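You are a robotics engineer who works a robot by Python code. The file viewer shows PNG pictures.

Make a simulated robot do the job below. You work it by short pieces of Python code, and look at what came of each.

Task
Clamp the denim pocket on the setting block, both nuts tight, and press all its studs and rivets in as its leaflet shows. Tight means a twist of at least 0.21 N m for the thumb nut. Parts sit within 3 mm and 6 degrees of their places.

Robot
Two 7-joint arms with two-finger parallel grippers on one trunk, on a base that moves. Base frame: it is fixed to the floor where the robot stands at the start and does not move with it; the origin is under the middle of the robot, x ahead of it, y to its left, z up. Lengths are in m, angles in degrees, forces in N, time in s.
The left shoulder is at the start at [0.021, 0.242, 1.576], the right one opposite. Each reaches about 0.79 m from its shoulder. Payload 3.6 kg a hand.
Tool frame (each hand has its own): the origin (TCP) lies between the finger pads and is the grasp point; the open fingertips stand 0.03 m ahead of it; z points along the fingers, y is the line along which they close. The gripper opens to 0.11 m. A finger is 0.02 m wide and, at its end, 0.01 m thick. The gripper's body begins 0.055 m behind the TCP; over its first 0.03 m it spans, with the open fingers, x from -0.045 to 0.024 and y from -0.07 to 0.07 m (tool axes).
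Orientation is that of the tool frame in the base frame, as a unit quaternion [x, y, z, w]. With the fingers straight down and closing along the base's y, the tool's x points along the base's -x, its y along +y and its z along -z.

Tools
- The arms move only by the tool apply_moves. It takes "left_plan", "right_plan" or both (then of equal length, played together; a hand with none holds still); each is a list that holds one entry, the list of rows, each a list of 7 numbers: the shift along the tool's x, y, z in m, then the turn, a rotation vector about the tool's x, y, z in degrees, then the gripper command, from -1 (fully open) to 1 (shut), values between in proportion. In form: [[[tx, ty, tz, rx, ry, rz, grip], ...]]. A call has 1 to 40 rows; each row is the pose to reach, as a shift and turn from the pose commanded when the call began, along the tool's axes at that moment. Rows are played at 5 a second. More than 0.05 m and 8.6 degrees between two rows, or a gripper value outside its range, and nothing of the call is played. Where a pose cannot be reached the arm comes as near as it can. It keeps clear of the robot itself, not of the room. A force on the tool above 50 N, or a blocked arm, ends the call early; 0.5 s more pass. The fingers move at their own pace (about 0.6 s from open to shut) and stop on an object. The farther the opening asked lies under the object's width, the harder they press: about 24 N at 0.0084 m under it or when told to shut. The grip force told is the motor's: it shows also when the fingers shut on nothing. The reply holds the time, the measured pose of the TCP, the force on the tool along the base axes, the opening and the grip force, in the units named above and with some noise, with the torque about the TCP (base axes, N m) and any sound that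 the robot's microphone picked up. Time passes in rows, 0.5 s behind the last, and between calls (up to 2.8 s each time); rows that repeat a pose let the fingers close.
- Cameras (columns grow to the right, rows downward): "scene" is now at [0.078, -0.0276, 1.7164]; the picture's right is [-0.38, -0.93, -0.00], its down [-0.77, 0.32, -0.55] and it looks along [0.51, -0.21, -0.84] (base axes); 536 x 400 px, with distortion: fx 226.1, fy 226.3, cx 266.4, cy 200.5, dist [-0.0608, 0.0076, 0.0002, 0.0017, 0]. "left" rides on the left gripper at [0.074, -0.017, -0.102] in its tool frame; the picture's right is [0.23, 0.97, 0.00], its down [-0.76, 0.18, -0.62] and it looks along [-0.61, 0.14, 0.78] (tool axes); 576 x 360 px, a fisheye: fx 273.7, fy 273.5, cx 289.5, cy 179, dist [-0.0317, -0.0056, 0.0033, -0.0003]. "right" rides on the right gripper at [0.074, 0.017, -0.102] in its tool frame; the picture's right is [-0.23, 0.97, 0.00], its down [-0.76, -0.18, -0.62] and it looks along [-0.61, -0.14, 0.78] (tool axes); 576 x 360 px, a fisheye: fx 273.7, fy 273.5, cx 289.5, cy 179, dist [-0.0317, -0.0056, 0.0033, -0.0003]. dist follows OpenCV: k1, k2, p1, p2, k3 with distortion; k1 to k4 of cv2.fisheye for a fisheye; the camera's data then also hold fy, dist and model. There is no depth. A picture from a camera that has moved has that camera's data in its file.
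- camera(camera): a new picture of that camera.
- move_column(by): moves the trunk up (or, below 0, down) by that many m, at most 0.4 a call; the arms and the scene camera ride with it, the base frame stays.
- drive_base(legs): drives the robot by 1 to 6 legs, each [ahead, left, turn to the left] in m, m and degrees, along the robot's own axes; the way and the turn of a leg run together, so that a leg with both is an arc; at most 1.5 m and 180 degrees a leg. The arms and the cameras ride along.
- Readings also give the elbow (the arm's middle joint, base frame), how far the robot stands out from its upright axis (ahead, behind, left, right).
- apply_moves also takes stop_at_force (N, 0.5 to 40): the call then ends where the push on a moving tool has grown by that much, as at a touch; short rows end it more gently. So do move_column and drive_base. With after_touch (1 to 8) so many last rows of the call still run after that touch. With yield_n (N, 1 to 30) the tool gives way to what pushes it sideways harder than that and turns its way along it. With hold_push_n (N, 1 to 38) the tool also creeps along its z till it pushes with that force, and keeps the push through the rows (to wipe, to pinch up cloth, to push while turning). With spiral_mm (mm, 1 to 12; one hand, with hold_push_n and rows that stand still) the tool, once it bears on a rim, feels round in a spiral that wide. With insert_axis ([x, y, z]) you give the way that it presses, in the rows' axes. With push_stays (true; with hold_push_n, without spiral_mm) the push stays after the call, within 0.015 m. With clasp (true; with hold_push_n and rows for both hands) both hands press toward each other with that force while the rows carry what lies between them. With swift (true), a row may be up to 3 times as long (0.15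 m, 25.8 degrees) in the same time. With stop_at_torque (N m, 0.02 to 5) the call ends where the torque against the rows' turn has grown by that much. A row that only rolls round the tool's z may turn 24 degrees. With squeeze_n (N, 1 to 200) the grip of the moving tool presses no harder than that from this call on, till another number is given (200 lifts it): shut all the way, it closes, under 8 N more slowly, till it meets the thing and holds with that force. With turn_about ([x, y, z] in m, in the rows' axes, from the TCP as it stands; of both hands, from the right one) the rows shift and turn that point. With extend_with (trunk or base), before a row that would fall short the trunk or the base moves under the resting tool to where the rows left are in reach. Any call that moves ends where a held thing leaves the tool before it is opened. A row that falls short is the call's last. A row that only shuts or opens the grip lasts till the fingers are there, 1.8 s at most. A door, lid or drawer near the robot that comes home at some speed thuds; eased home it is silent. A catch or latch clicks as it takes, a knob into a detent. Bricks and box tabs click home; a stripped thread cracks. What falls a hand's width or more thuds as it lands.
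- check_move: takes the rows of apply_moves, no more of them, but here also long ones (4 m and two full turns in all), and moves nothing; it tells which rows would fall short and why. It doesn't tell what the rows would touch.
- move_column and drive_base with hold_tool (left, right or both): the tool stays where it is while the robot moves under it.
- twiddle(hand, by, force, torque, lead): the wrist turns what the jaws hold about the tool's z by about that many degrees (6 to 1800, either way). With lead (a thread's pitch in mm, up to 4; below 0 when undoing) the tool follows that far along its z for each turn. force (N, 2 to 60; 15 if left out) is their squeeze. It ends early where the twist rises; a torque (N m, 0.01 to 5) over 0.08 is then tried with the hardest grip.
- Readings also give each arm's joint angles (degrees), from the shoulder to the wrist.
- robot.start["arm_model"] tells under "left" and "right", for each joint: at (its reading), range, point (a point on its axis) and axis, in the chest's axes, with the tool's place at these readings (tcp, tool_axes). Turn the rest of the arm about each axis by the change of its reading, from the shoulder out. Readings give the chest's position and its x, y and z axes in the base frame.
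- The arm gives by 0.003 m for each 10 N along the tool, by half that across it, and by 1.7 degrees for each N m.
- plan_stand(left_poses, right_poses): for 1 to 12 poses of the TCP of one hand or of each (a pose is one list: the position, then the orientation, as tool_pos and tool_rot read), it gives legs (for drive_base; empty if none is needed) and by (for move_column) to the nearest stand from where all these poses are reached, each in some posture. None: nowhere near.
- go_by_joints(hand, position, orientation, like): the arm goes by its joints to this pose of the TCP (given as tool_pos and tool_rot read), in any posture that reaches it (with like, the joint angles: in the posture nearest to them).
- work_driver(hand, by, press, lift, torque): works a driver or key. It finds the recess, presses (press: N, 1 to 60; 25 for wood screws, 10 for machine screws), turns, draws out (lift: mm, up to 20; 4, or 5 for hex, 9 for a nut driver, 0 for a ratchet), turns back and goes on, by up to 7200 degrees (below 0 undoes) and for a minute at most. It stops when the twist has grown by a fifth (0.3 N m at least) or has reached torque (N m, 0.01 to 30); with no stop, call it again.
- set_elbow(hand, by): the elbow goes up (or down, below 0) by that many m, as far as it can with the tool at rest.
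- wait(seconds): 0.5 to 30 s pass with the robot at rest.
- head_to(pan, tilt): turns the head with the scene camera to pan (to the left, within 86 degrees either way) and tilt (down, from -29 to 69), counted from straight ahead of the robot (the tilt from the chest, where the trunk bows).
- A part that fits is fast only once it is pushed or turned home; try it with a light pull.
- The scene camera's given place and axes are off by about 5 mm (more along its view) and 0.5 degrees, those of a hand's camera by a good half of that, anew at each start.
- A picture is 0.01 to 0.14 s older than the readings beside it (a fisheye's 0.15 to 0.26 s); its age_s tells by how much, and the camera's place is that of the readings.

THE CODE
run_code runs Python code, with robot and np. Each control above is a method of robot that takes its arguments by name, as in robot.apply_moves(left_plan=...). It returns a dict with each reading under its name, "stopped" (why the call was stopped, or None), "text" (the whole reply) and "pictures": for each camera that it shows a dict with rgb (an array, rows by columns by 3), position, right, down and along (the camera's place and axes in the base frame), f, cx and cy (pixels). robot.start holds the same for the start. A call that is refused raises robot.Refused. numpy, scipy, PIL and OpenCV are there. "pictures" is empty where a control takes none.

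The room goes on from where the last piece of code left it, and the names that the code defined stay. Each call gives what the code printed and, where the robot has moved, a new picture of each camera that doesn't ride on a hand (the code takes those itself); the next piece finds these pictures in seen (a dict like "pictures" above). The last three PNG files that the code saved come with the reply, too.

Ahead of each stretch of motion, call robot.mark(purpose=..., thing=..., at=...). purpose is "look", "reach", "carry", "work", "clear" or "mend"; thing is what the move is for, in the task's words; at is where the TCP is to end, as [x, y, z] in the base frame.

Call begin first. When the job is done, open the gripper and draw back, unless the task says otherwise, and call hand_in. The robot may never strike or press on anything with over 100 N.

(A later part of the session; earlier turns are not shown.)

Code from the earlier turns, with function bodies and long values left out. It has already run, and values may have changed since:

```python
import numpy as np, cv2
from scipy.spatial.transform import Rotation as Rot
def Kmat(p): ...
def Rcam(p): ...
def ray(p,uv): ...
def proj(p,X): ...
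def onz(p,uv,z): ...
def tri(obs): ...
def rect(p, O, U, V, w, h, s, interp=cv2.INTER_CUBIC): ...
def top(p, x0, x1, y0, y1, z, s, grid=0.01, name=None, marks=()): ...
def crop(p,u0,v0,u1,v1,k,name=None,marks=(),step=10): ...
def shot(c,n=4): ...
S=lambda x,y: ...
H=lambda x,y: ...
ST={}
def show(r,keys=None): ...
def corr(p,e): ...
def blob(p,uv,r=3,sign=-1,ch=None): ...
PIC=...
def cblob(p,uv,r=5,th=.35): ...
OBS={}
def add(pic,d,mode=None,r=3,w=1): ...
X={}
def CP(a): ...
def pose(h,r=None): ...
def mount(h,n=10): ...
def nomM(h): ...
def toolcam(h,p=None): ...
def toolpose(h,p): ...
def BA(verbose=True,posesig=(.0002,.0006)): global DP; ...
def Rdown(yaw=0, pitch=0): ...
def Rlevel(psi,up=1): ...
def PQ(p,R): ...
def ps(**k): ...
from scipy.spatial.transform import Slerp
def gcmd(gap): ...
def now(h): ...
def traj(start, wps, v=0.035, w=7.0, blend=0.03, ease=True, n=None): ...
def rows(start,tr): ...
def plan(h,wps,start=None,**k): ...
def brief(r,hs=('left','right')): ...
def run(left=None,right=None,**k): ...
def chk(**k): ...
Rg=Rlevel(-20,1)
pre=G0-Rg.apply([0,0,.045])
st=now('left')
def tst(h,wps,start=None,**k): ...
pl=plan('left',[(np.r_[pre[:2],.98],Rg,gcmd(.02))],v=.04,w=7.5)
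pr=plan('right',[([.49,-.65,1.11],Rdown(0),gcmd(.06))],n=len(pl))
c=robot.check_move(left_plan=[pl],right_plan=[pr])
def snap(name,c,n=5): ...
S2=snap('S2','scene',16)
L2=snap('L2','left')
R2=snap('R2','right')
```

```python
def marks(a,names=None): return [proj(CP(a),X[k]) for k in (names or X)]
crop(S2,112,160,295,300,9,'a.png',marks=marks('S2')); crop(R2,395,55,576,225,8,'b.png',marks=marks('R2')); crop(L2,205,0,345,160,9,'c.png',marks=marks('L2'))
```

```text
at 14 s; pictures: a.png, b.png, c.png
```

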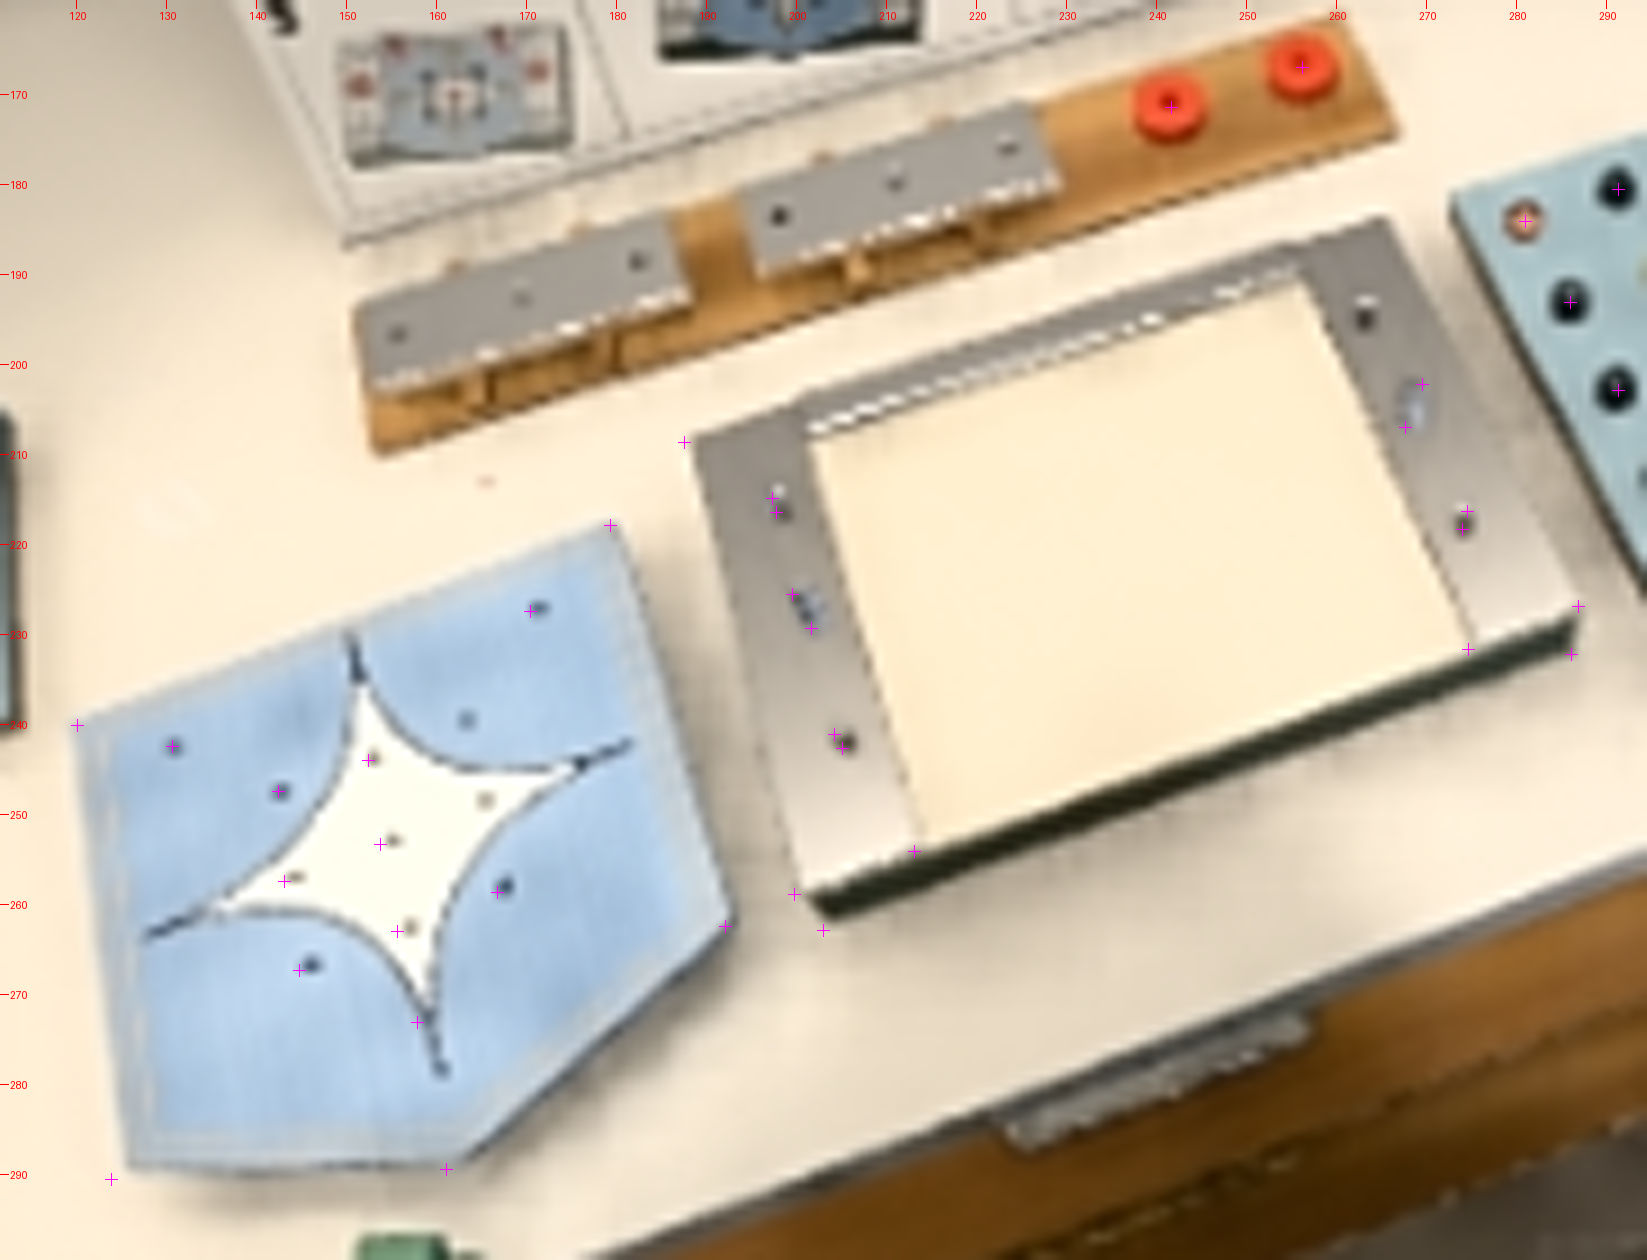

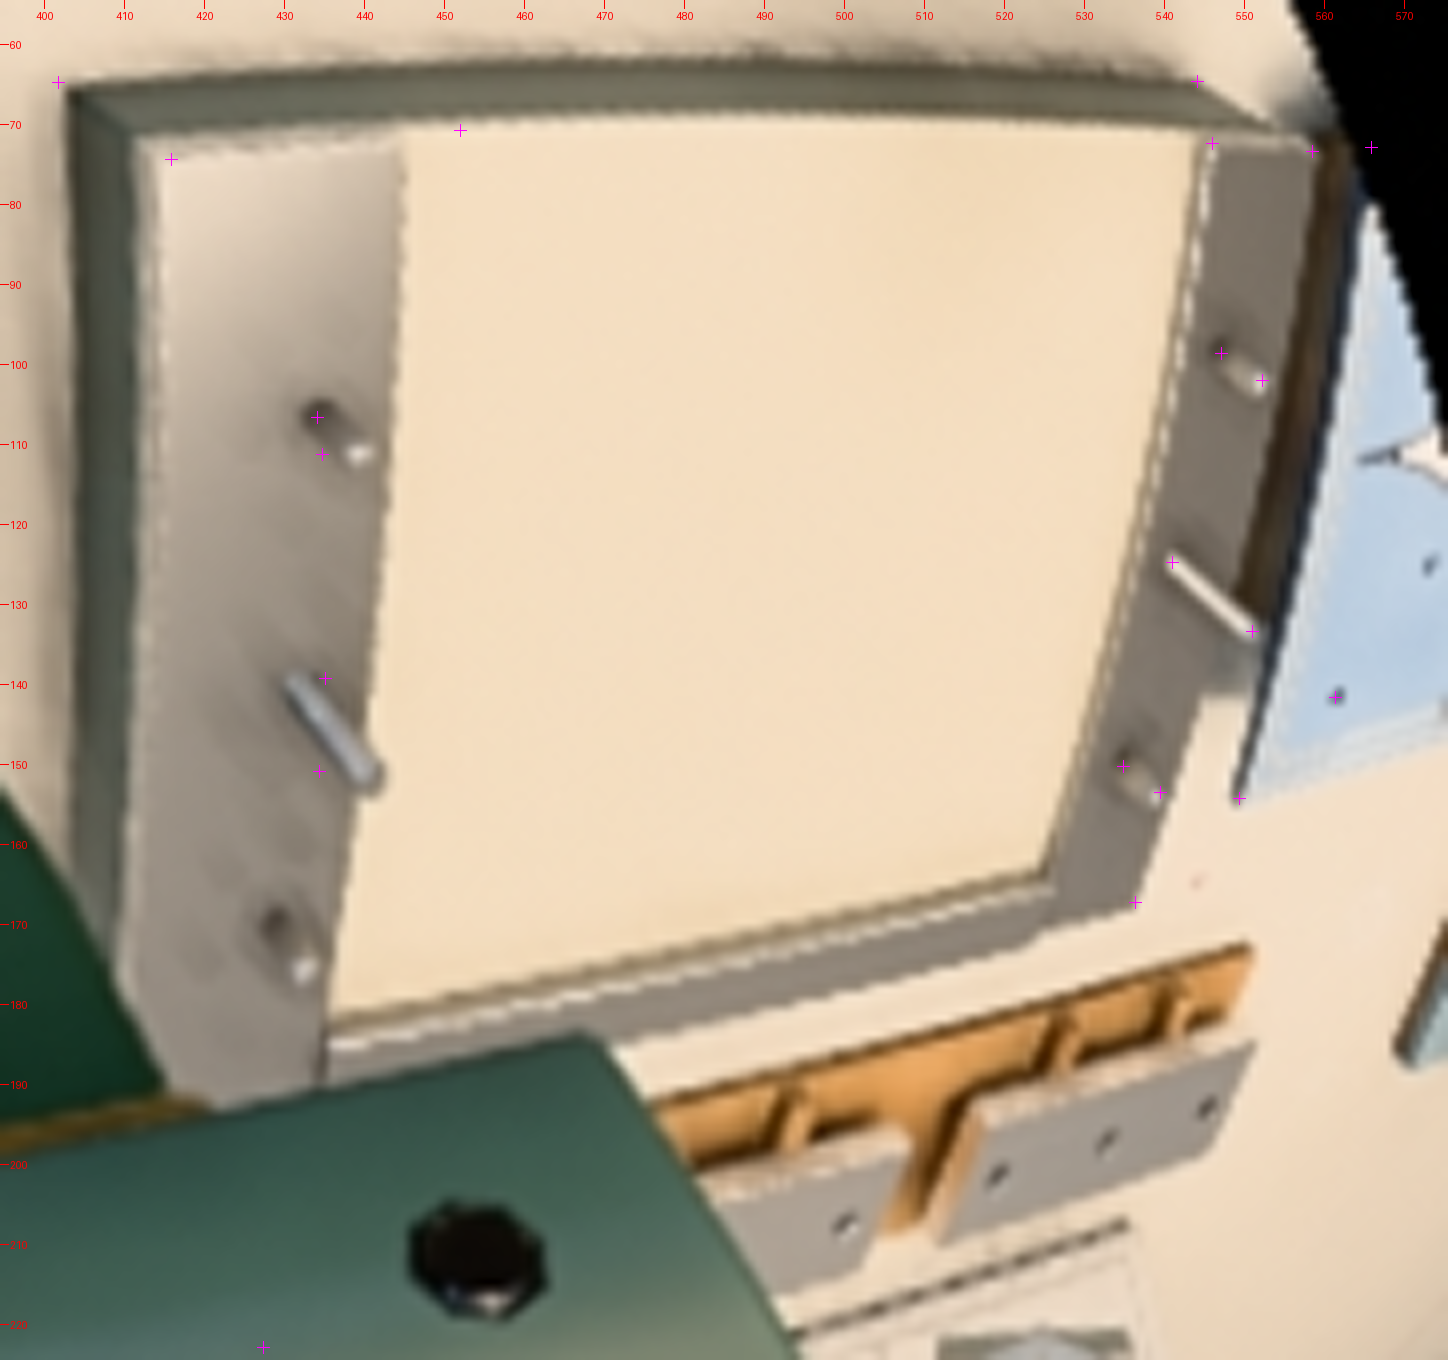

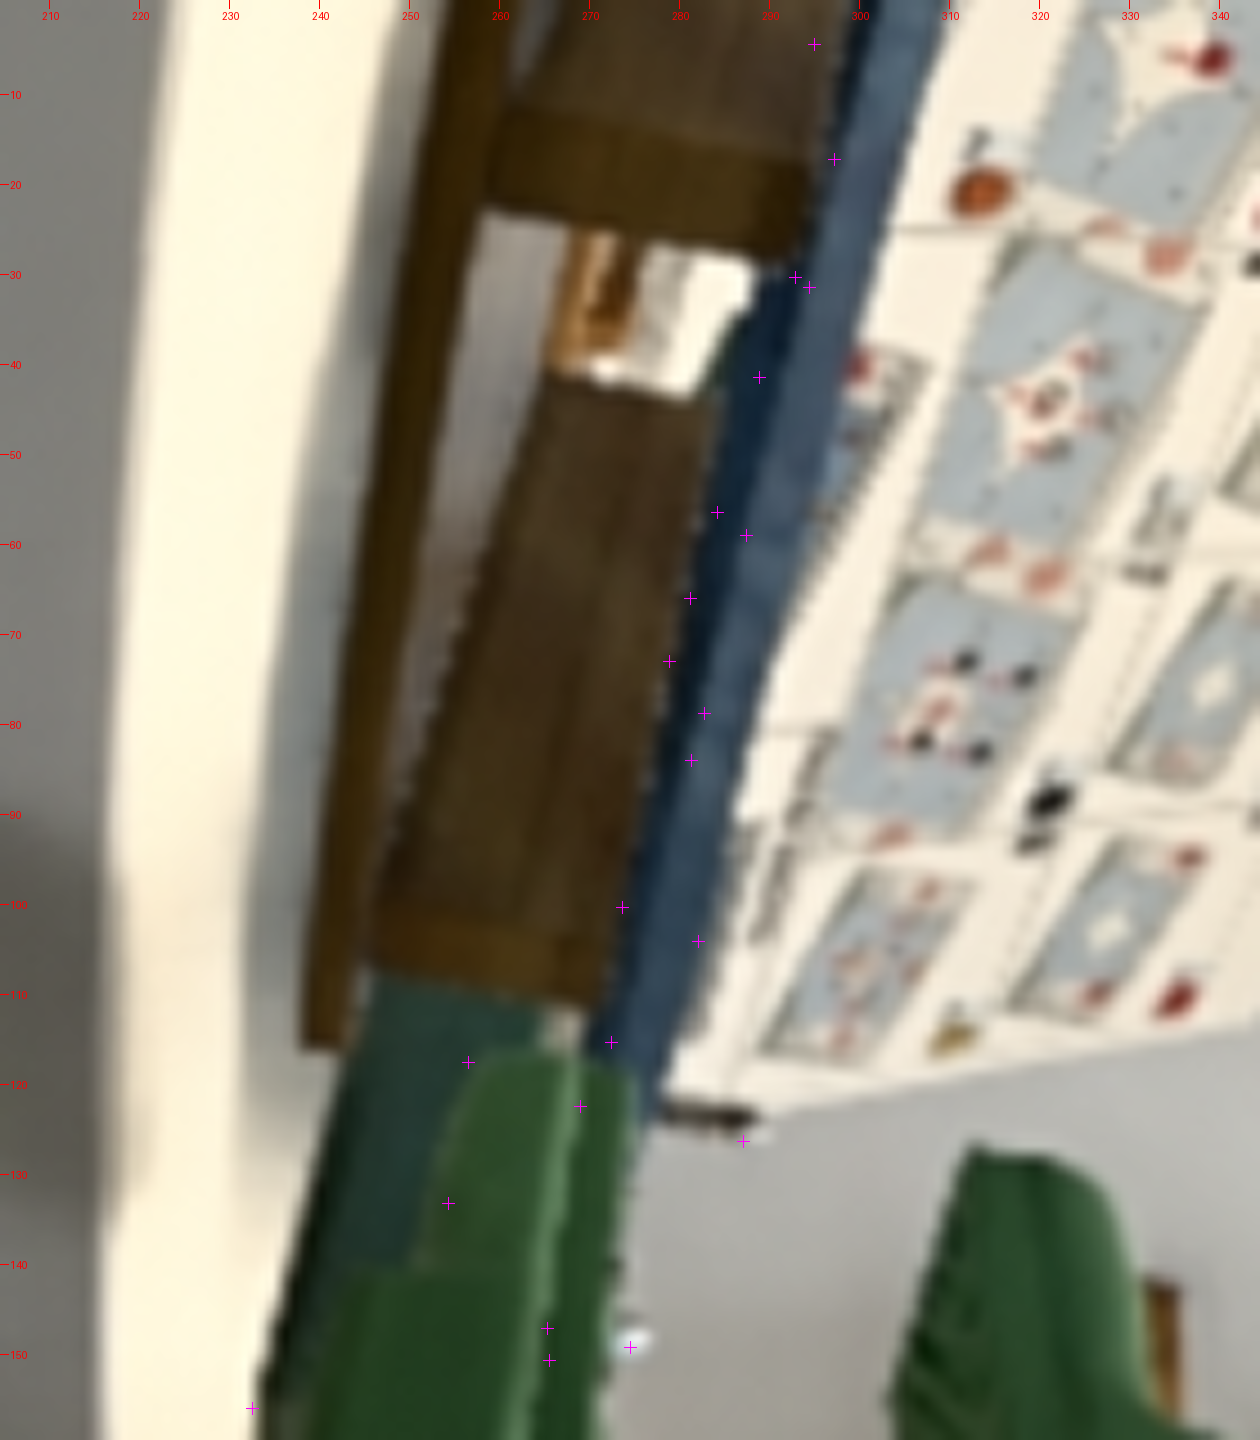

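```python
add('S2',dict(hc=(155,252.8),iN=(157,262.6),iL=(144.3,257),iR=(165.4,248.3),iF=(153,243.6),dNL=(146,266.7),dNR=(167.5,257.9),dFL=(142.7,247.3),dFR=(163.3,239.5),rL=(130.7,242.4),rR=(171.3,227),bl1=(155.8,196.5),bl2=(169.4,192.7),bl3=(182.3,188.5),br1=(198,183.4),br2=(211,179.8),br3=(223.6,176),spot=(165.6,213)),'d',2)
add('S2',dict(oN=(159.1,272.7),oR=(175.8,244.3),oF=(151.2,234.4),pTip=(162.5,288.3),pNL=(125.5,289),pNR=(193.2,261.7),pFR=(180,217.3),pFL=(119.2,239.8),bNLb=(203.7,261.8),bNRb=(286,231.8),bFL=(188.3,208.2),bFR=(265.7,183.5),pinFLb=(198.2,216.3),pinFLt=(197.8,213.8),pinNLb=(205.5,242),pinFRb=(263.1,195),pinFRt=(263.2,192.8),pinNRb=(274.1,217.7),pinNRt=(274.2,215.6),scRt=(269,202.7),scRb=(268.2,206.7),rcFL=(202,208.7),rcFR=(255.7,191),nutLh=(241.4,170.8),nutRh=(255.9,166.5)),w=.5)
add('S2',dict(t40=(280.7,184),t41=(291,180.4),t30=(285.8,193),t20=(291,202.8)),'c',4,.7)
add('R2',dict(t01=(328,77),t22=(305.5,148.7),t41=(344.3,194),t42=(316,198.7)),'c',9,.7)
add('R2',dict(bNRb=(402.7,65.5),bNLb=(543.7,64.7),bNL=(558.8,73),bNR=(414.5,74),bFL=(536.5,167.5),pinNRb=(434.5,106.7),pinNRt=(439.2,111),pinFRb=(429,169.8),pinFRt=(432.5,175.6),scRb=(431.3,140),scRt=(440.2,151.3),scLb=(541,124.7),scLt=(551,133.4),pinNLb=(547,98.3),pinNLt=(551.7,102.3),pinFLb=(534.8,149.5),pinFLt=(539,153.8),pFR=(549.2,154.7),rR=(561.6,141.4),dFR=(573.2,125),oR=(568.7,111.3),rcFL=(524.6,163.2),bl1=(545.3,193),bl2=(532.7,197),bl3=(519.3,201.3),br1=(500.2,207.5),spot=(544,164.7)),w=.6)
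add('R1',dict(bl1=(535.6,226.2),bl2=(524,230.6),bl3=(511.7,235.3),rcFL=(517.6,208.8),spot=(536,203)),w=.5)
add('L1',dict(rcFL=(289.6,195.6),spot=(348.5,215)),w=.6)
add('S0',dict(bl1=(245,182.9),bl2=(253.1,180.1),bl3=(260.3,178.4),br2=(277.2,172.9),br3=(284.2,170.8)),w=.3)
add('L2',dict(scRt=(274.7,148.5)),w=.3)
for k in('fNR','fNL','nutL','nutR'): OBS.pop(k); X.pop(k)
BA()
c=CP('L2'); g=L2['rgb'].astype(float).mean(2)
# heights of edges seen by the level camera: cut the ray with the upright plane of the pocket's near-left edge
def cutplane(c,uv,a,b):
    n=np.cross(np.r_[(b-a)[:2],0],[0,0,1]); d=ray(c,uv); t=((a-c['position'])@n)/(d@n); return c['position']+t*d
for uv in[(309.3,5),(302.5,5),(300,40),(294,40),(288.5,80),(282.5,80),(283.3,102),(277.5,102)]: print(uv,(cutplane(c,uv,X['pTip'],X['pNL'])*1e3).round(1))
for uv in[(216,120),(219,50),(223,10)]: print('table',(cutplane(c,uv,np.array([.4425,-.1,0]),np.array([.4385,-.4,0]))*1e3).round(1))
```

```text
scene [ 2.6  0.9 -1.5] [-0.29  0.6   0.49] sd [1.5 1.6 0.9] [0.12 0.1  0.1 ]
left [ 1.   0.4 -5. ] [-0.38 -0.38 -0.12] sd [0.3 0.4 0.4] [0.15 0.08 0.06]
right [0.7 1.8 4.4] [-0.2  -0.04  0.17] sd [0.3 0.3 0.4] [0.09 0.07 0.08]
t00 [ 502.8 -578.6  800.6] [0.9 1.2 1.7] 5 0.3
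t01 [ 502.9 -614.7  799.6] [0.6 0.4 0.9] 7 0.4
t20 [ 578.9 -580.5  800.6] [1.2 1.2 1.9] 6 0.2
t21 [ 577.9 -616.1  801.2] [1.3 1.5 2. ] 5 0.2
t22 [ 577.4 -652.2  800.6] [0.8 0.5 1.2] 6 0.3
t30 [ 616.7 -581.2  801. ] [1.6 1.5 2.3] 5 0.2
t31 [ 615.4 -616.6  801.8] [1.8 2.  2.5] 4 0.1
t40 [ 654.8 -582.2  800.1] [1.8 1.5 2.3] 5 0.1
t41 [ 653.6 -617.8  801.3] [1.  0.5 1.1] 6 0.1
t42 [ 652.7 -653.5  801.2] [1.  0.6 1.2] 5 0.2
t02 [ 500.3 -650.3  802. ] [1.8 0.5 2.5] 2 0.1
hc [ 571.8 -182.6  813.3] [1.1 1.  1.6] 3 0.2
iN [ 543.7 -183.6  814.3] [0.9 0.8 1.2] 3 0.2
iL [ 571.1 -155.   814.1] [0.8 0.6 0.9] 4 0.3
dNR [ 544.6 -211.5  814.2] [0.8 0.7 1. ] 5 0.4
dNL [ 543.4 -155.5  813.6] [0.7 0.5 0.8] 5 0.4
rR [ 629.3 -236.5  813.9] [1.  0.8 1.2] 4 0.2
oN [ 516.9 -183.2  811.7] [1.1 1.4 2.1] 3 0.4
pTip [ 475.8 -184.   810.2] [0.8 0.7 1. ] 4 0.9
pNR [ 510.7 -269.5  813.5] [0.7 0.6 0.9] 5 0.7
pNL [505.7 -99.9 813. ] [0.9 0.8 1.1] 3 0.5
pFR [ 650.5 -265.   813.2] [1.1 0.9 1.2] 5 0.4
oR [ 574.  -238.1  813.4] [1.1 1.5 1.3] 3 0.1
iR [ 571.7 -210.6  814.9] [1.1 1.  1.4] 2 0.4
dFR [ 600.7 -209.7  813.9] [1.  1.  1.2] 3 0.1
iF [ 599.5 -181.3  813.7] [1.1 1.  1.4] 3 0.2
oF [ 626.9 -180.4  814. ] [1.6 1.7 1.7] 2 0.5
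dFL [ 598.6 -154.1  814.8] [1.1 0.6 1.5] 4 0.5
rL [ 625.6 -125.2  814.3] [1.2 0.6 1.6] 3 0.1
pFL [645.7 -96.  812.3] [2.  0.9 2.6] 3 0.5
bNLb [ 512.3 -290.2  780.9] [0.7 0.6 0.9] 7 0.4
bNRb [ 508.2 -530.9  779. ] [0.6 0.5 1. ] 5 0.5
bNL [ 512.2 -289.6  812.7] [0.7 0.7 1.1] 4 1.2
bNR [ 507.9 -531.3  812. ] [0.6 0.5 0.9] 3 0.6
bFL [ 670.7 -293.2  813.8] [1.3 0.9 1.4] 4 0.2
pinNLb [ 549.2 -313.5  814.1] [0.7 0.6 0.9] 7 0.8
pinNLt [ 549.2 -313.4  824.7] [0.7 0.6 1. ] 4 0.5
pinFLb [ 633.4 -314.5  813.9] [1.1 0.8 1.2] 4 0.8
pinFLt [ 631.7 -315.5  825.9] [1.  0.7 1.1] 4 0.8
pinNRb [ 545.6 -509.2  813.3] [0.6 0.5 0.9] 4 0.4
pinNRt [ 545.4 -509.1  823.9] [0.6 0.5 0.8] 5 0.8
scLb [ 590.5 -314.9  813.6] [0.8 0.7 1. ] 4 0.6
scLt [ 590.  -314.6  837.1] [0.8 0.6 0.9] 4 0.8
pinFRt [ 629.1 -510.8  824.3] [1.1 0.7 1.3] 3 0.2
scRb [ 587.7 -510.3  811.5] [1.  0.7 1.3] 4 0.3
scRt [ 586.6 -510.6  835.8] [0.8 0.6 1. ] 6 46.8
bl1 [ 760.4 -206.6  802. ] [1.5 1.1 1.6] 4 0.3
bl2 [ 758.9 -249.4  801.5] [1.4 1.1 1.5] 4 0.6
bl3 [ 758.6 -289.8  801.2] [1.4 1.  1.5] 4 0.3
br1 [ 758.2 -340.9  801.3] [1.6 1.  1.6] 2 0.0
br2 [ 755.6 -382.6  801.8] [10.1  1.  12. ] 2 0.5
br3 [ 758.9 -424.9  798. ] [11.1  1.7 13.2] 2 0.2
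spot [ 705.2 -220.4  779.7] [1.3 1.  1.5] 4 0.2
pinFRb [ 629.2 -510.7  813. ] [1.8 1.1 2.1] 2 0.2
rcFL [ 656.8 -328.2  810.9] [1.1 0.8 1.2] 4 0.6
cost 191.98394898254293 534 [[[0.0, 0.3], [0.2, 0.1], [-0.2, -0.2], [-0.1, -0.3]], [[-0.1, 0.3], [-0.0, 0.3], [0.2, -0.6], [-0.1, -0.4]]]
(309.3, 5) [ 500.5 -114.5  814.9]
(302.5, 5) [ 500.2 -115.4  811.3]
(300, 40) [ 493.1 -135.5  815. ]
(294, 40) [ 492.8 -136.3  811.6]
(288.5, 80) [ 484.2 -160.4  814.3]
(282.5, 80) [ 483.9 -161.2  810.8]
(283.3, 102) [ 479.1 -174.9  814.5]
(277.5, 102) [ 478.8 -175.6  810.9]
table [ 441.7 -161.2  780.6]
table [ 442.2 -118.9  780.8]
table [ 442.5 -100.4  781.1]
at 14 s; pictures: none, as the robot has not moved
```

```python
OBS['scRt'].pop('L2')
def fit2(loc,pts):
    A=np.array(loc,float); B=np.array(pts)[:,:2]; a=A-A.mean(0); b=B-B.mean(0)
    th=np.arctan2((a[:,0]*b[:,1]-a[:,1]*b[:,0]).sum(),(a*b).sum()); R=np.array([[np.cos(th),-np.sin(th)],[np.sin(th),np.cos(th)]])
    t=B.mean(0)-R@A.mean(0); sc=((a@R.T)*b).sum()/(a*a).sum()
    return t,np.degrees(th),sc,np.abs(A@R.T+t-B).max()
HL={k:np.array(v)*.028 for k,v in dict(hc=(0,0),iN=(-1,0),iF=(1,0),iL=(0,1),iR=(0,-1),dNL=(-1,1),dNR=(-1,-1),dFL=(1,1),dFR=(1,-1),oN=(-2,0),oF=(2,0),oL=(0,2),oR=(0,-2),rL=(2,2),rR=(2,-2)).items()}
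ks=[k for k in HL if k in X]; pk=fit2([HL[k] for k in ks],[X[k] for k in ks]); print('pocket',pk)
BL=dict(pinNLt=(-.042,.098),pinNLb=(-.042,.098),pinFLt=(.042,.098),pinFLb=(.042,.098),scLt=(0,.098),scLb=(0,.098),pinNRt=(-.042,-.098),pinNRb=(-.042,-.098),pinFRt=(.042,-.098),pinFRb=(.042,-.098),scRt=(0,-.098),scRb=(0,-.098))
bk=fit2(list(BL.values()),[X[k] for k in BL]); print('block',bk)
def R2d(a): a=np.radians(a); return np.array([[np.cos(a),-np.sin(a)],[np.sin(a),np.cos(a)]])
def loc(f,p): return R2d(f[1]).T@(np.array(p)[:2]-f[0])
def glob(f,p): return R2d(f[1])@np.array(p)+f[0]
for k in('pTip','pNL','pNR','pFL','pFR'): print(k,(loc(pk,X[k])*1e3).round(1))
for k in('rcFL','bNLb','bNRb','bFL'): print(k,(loc(bk,X[k])*1e3).round(1))
print('back foot',[(loc(bk,onz(CP('R2'),uv,.8108))*1e3).round(1) for uv in[(437,180.6),(480,172.3),(522,163.3)]])
print('left foot',[(loc(bk,onz(CP('R2'),uv,.8108))*1e3).round(1) for uv in[(543.6,75),(539.3,110),(527,155)]])
print('right top',[(loc(bk,onz(CP('R2'),uv,.8138))*1e3).round(1) for uv in[(445,80),(442.5,120),(436.3,175)]])
print('right foot',[(loc(bk,onz(CP('L1'),uv,.8108))*1e3).round(1) for uv in[(165.3,64),(164.3,90),(163,122)]])
Rg=Rlevel(-19,1); G=np.r_[glob(pk,[-.1055,.0072]),.8131]
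dyaw=bk[1]-pk[1]; Rp=Rot.from_euler('z',dyaw,degrees=True)*Rg
pkT=(glob(bk,[-.0105,0]),bk[1]); Gp=np.r_[glob(pkT,loc(pk,G)),.8131]; print(G,Gp,dyaw)
way=[(G-Rg.apply([0,0,.032]),Rg),(G,)]
print(tst('left',way+[(G+[0,0,.05],),(Gp+[0,0,.05],Rp),(Gp,),(Gp-Rp.apply([0,0,.035]),)]))
```

```text
pocket (array([ 0.57172061, -0.18249293]), np.float64(1.7350232017569178), np.float64(0.9925413605132496), np.float64(0.0011428480161543852))
block (array([ 0.58897014, -0.41224302]), np.float64(-1.0077392182506844), np.float64(0.9981808895903488), np.float64(0.0009423727377441127))
pTip [-95.9   1.4]
pNL [-63.5  84.6]
pNR [-63.6 -85.1]
pFL [76.5 84.2]
pFR [ 76.3 -84.8]
rcFL [66.4 85.2]
bNLb [-78.8 120.7]
bNRb [ -78.7 -120.1]
bFL [ 79.6 120.5]
back foot [array([ 64.2, -82.2]), array([ 65.3, -10.7]), array([66.2, 78.7])]
left foot [array([-74.2,  84.5]), array([-22.7,  87.9]), array([52. , 85.3])]
right top [array([-71., -86.]), array([-24.8, -86.7]), array([ 51.7, -86.4])]
right foot [array([-79.6, -84.8]), array([-49. , -84.3]), array([ -7.9, -85.2])]
[ 0.46605098 -0.17849048  0.8131    ] [ 0.47311471 -0.40300398  0.8131    ] -2.742762420007602
(14, 'every row is in reach')
at 14 s; pictures: scene
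```

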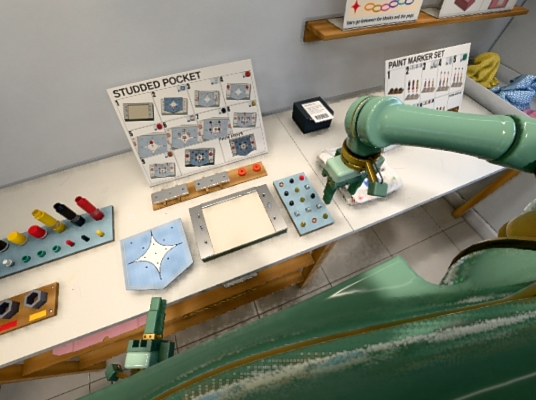

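```python
robot.mark(purpose='reach',thing='denim pocket',at=list(G))
pl=plan('left',way,v=.012,blend=.008)
r=run(left=pl,stop_at_force=6)
if r['stopped'] is None:
    r=run(left=[[0,0,0,0,0,0,1]]*3)
L3=snap('L3','left'); S3=snap('S3','scene',8)
crop(L3,205,0,385,200,6,'a.png'); crop(S3,112,200,295,345,8,'b.png',marks=marks('S3',ks))
```

```text
t 16.0 stopped: None
  left [ 466.3 -178.7  810.9] rot [  90.07    0.33 -109.02] F [-0.1, -0.1, -0.1] T [0.01, 0.02, 0.0] gap 0.0196 0.1 J [9.4, 45.5, -80.2, 101.6, -76.2, -74.6, 57.5] el [0.2317, 0.1049, 0.9902]
  > left joints allow a turn about the tool's z of: [260.0, -110.0]
t 17.0 stopped: None
  left [ 466.2 -177.4  811.1] rot [  90.21    0.26 -109.01] F [-0.4, 1.4, 1.4] T [-0.09, -0.07, -0.03] gap 0.0031 24.0 J [9.4, 45.5, -80.2, 101.5, -76.3, -74.7, 57.8] el [0.2302, 0.1039, 0.9903]
  > left joints allow a turn about the tool's z of: [260.0, -110.0]
at 17 s; pictures: scene, a.png, b.png
```

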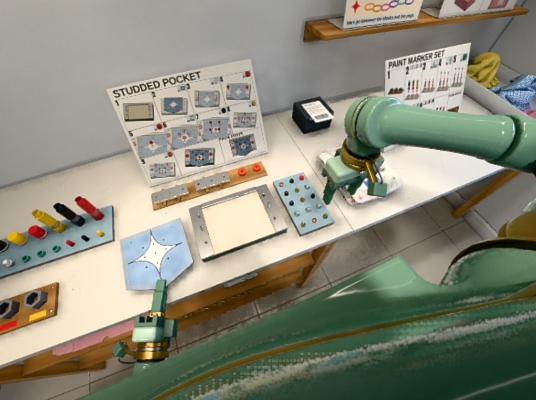

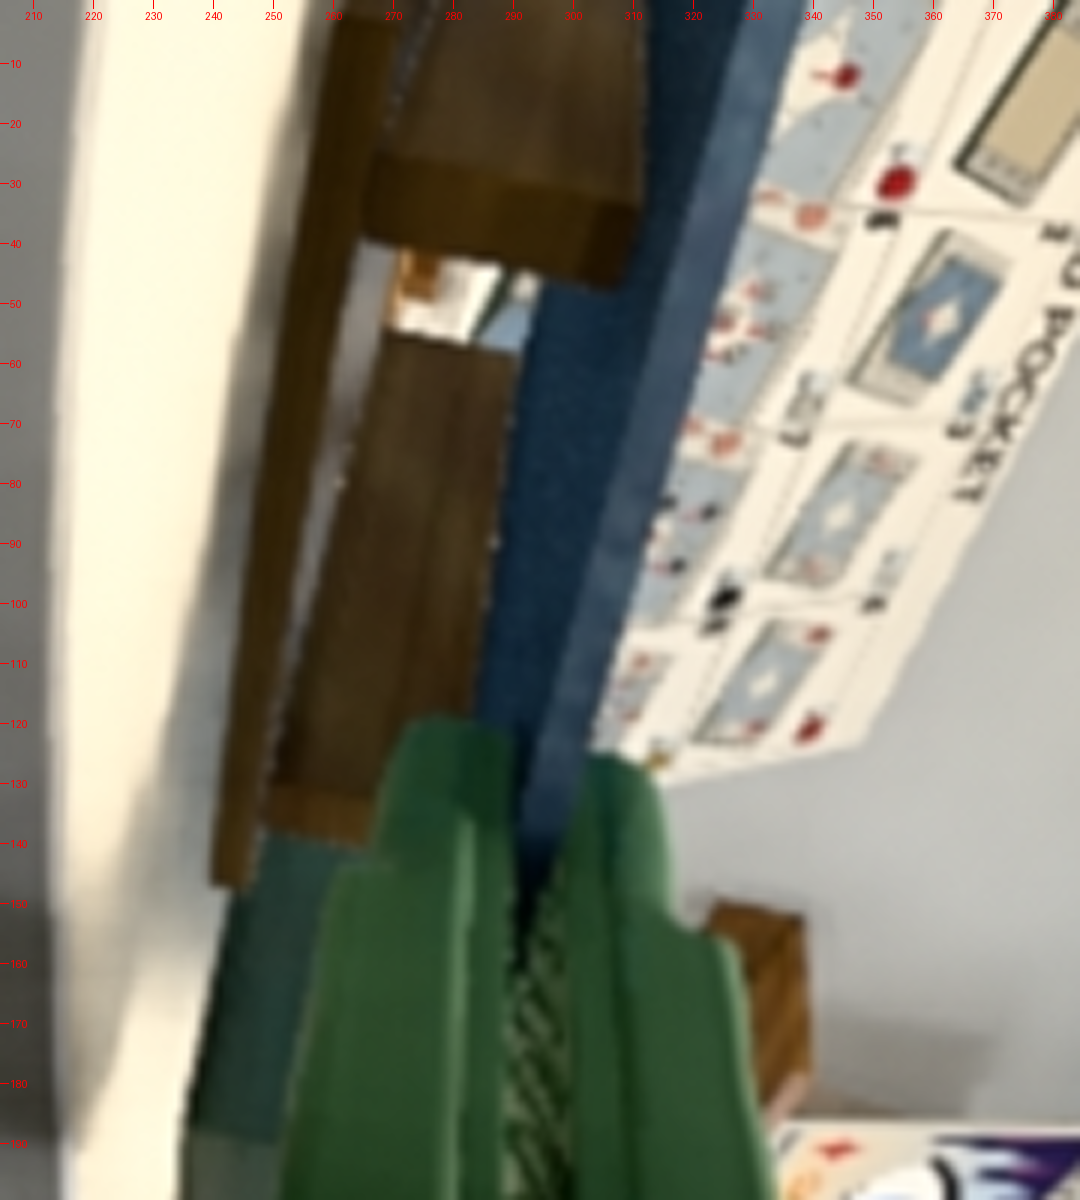

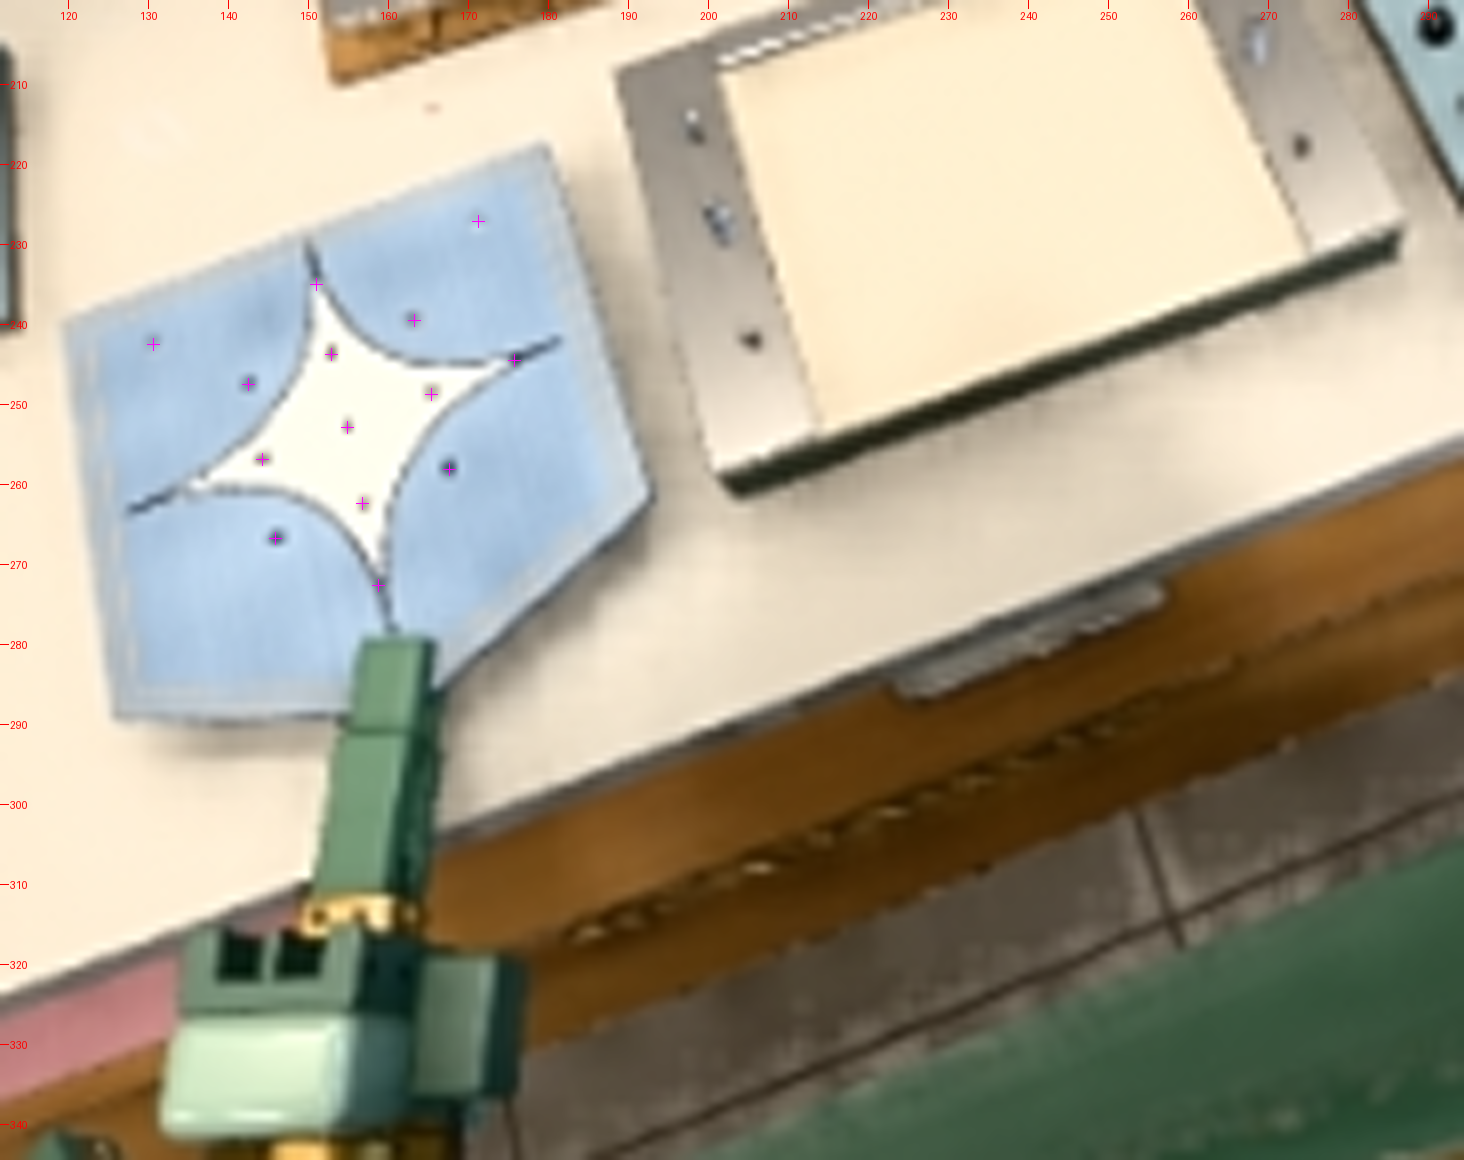

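```python
print(ST['left_tool_pos'],ST['left_tool_rot'])
g0=now('left')
hov=Gp+[-.004,0,.012]
robot.mark(purpose='carry',thing='denim pocket',at=list(Gp))
pl=plan('left',[(G+[0,0,.05],Rg),(Gp+[-.004,0,.05],Rp),(hov,Rp)],v=.025,blend=.03)
r=run(left=pl); print(r['left_tool_pos'])
S4=snap('S4','scene',8); R4=snap('R4','right'); L4=snap('L4','left')
def pocket_pts(h='left'):
    p,R=now(h); return {k:p+R.apply(g0[1].inv().apply(np.r_[glob(pk,HL[k]),.8145]-g0[0])) for k in HL}
pp=pocket_pts()
crop(S4,175,170,300,290,11,'a.png',marks=[proj(CP('S4'),v) for v in pp.values()]); crop(R4,395,25,576,200,8,'b.png',marks=[proj(CP('R4'),v) for v in pp.values()]); crop(L4,205,0,385,200,6,'c.png')
```

```text
[0.4666, -0.1779, 0.8115] [0.577, 0.408, 0.413, 0.575]
t 20.4 stopped: None
  left [ 469.1 -404.3  824.9] rot [  89.55   -0.35 -111.8 ] F [-0.4, 0.5, -0.6] T [0.02, 0.05, 0.0] gap 0.003 23.8 J [12.8, 11.8, -83.2, 87.8, -69.3, -71.2, 34.7] el [0.2481, -0.0623, 0.9202]
  > left joints allow a turn about the tool's z of: [260.0, -140.0]
[0.4687, -0.4037, 0.8243]
at 20 s; pictures: scene, a.png, b.png, c.png
```

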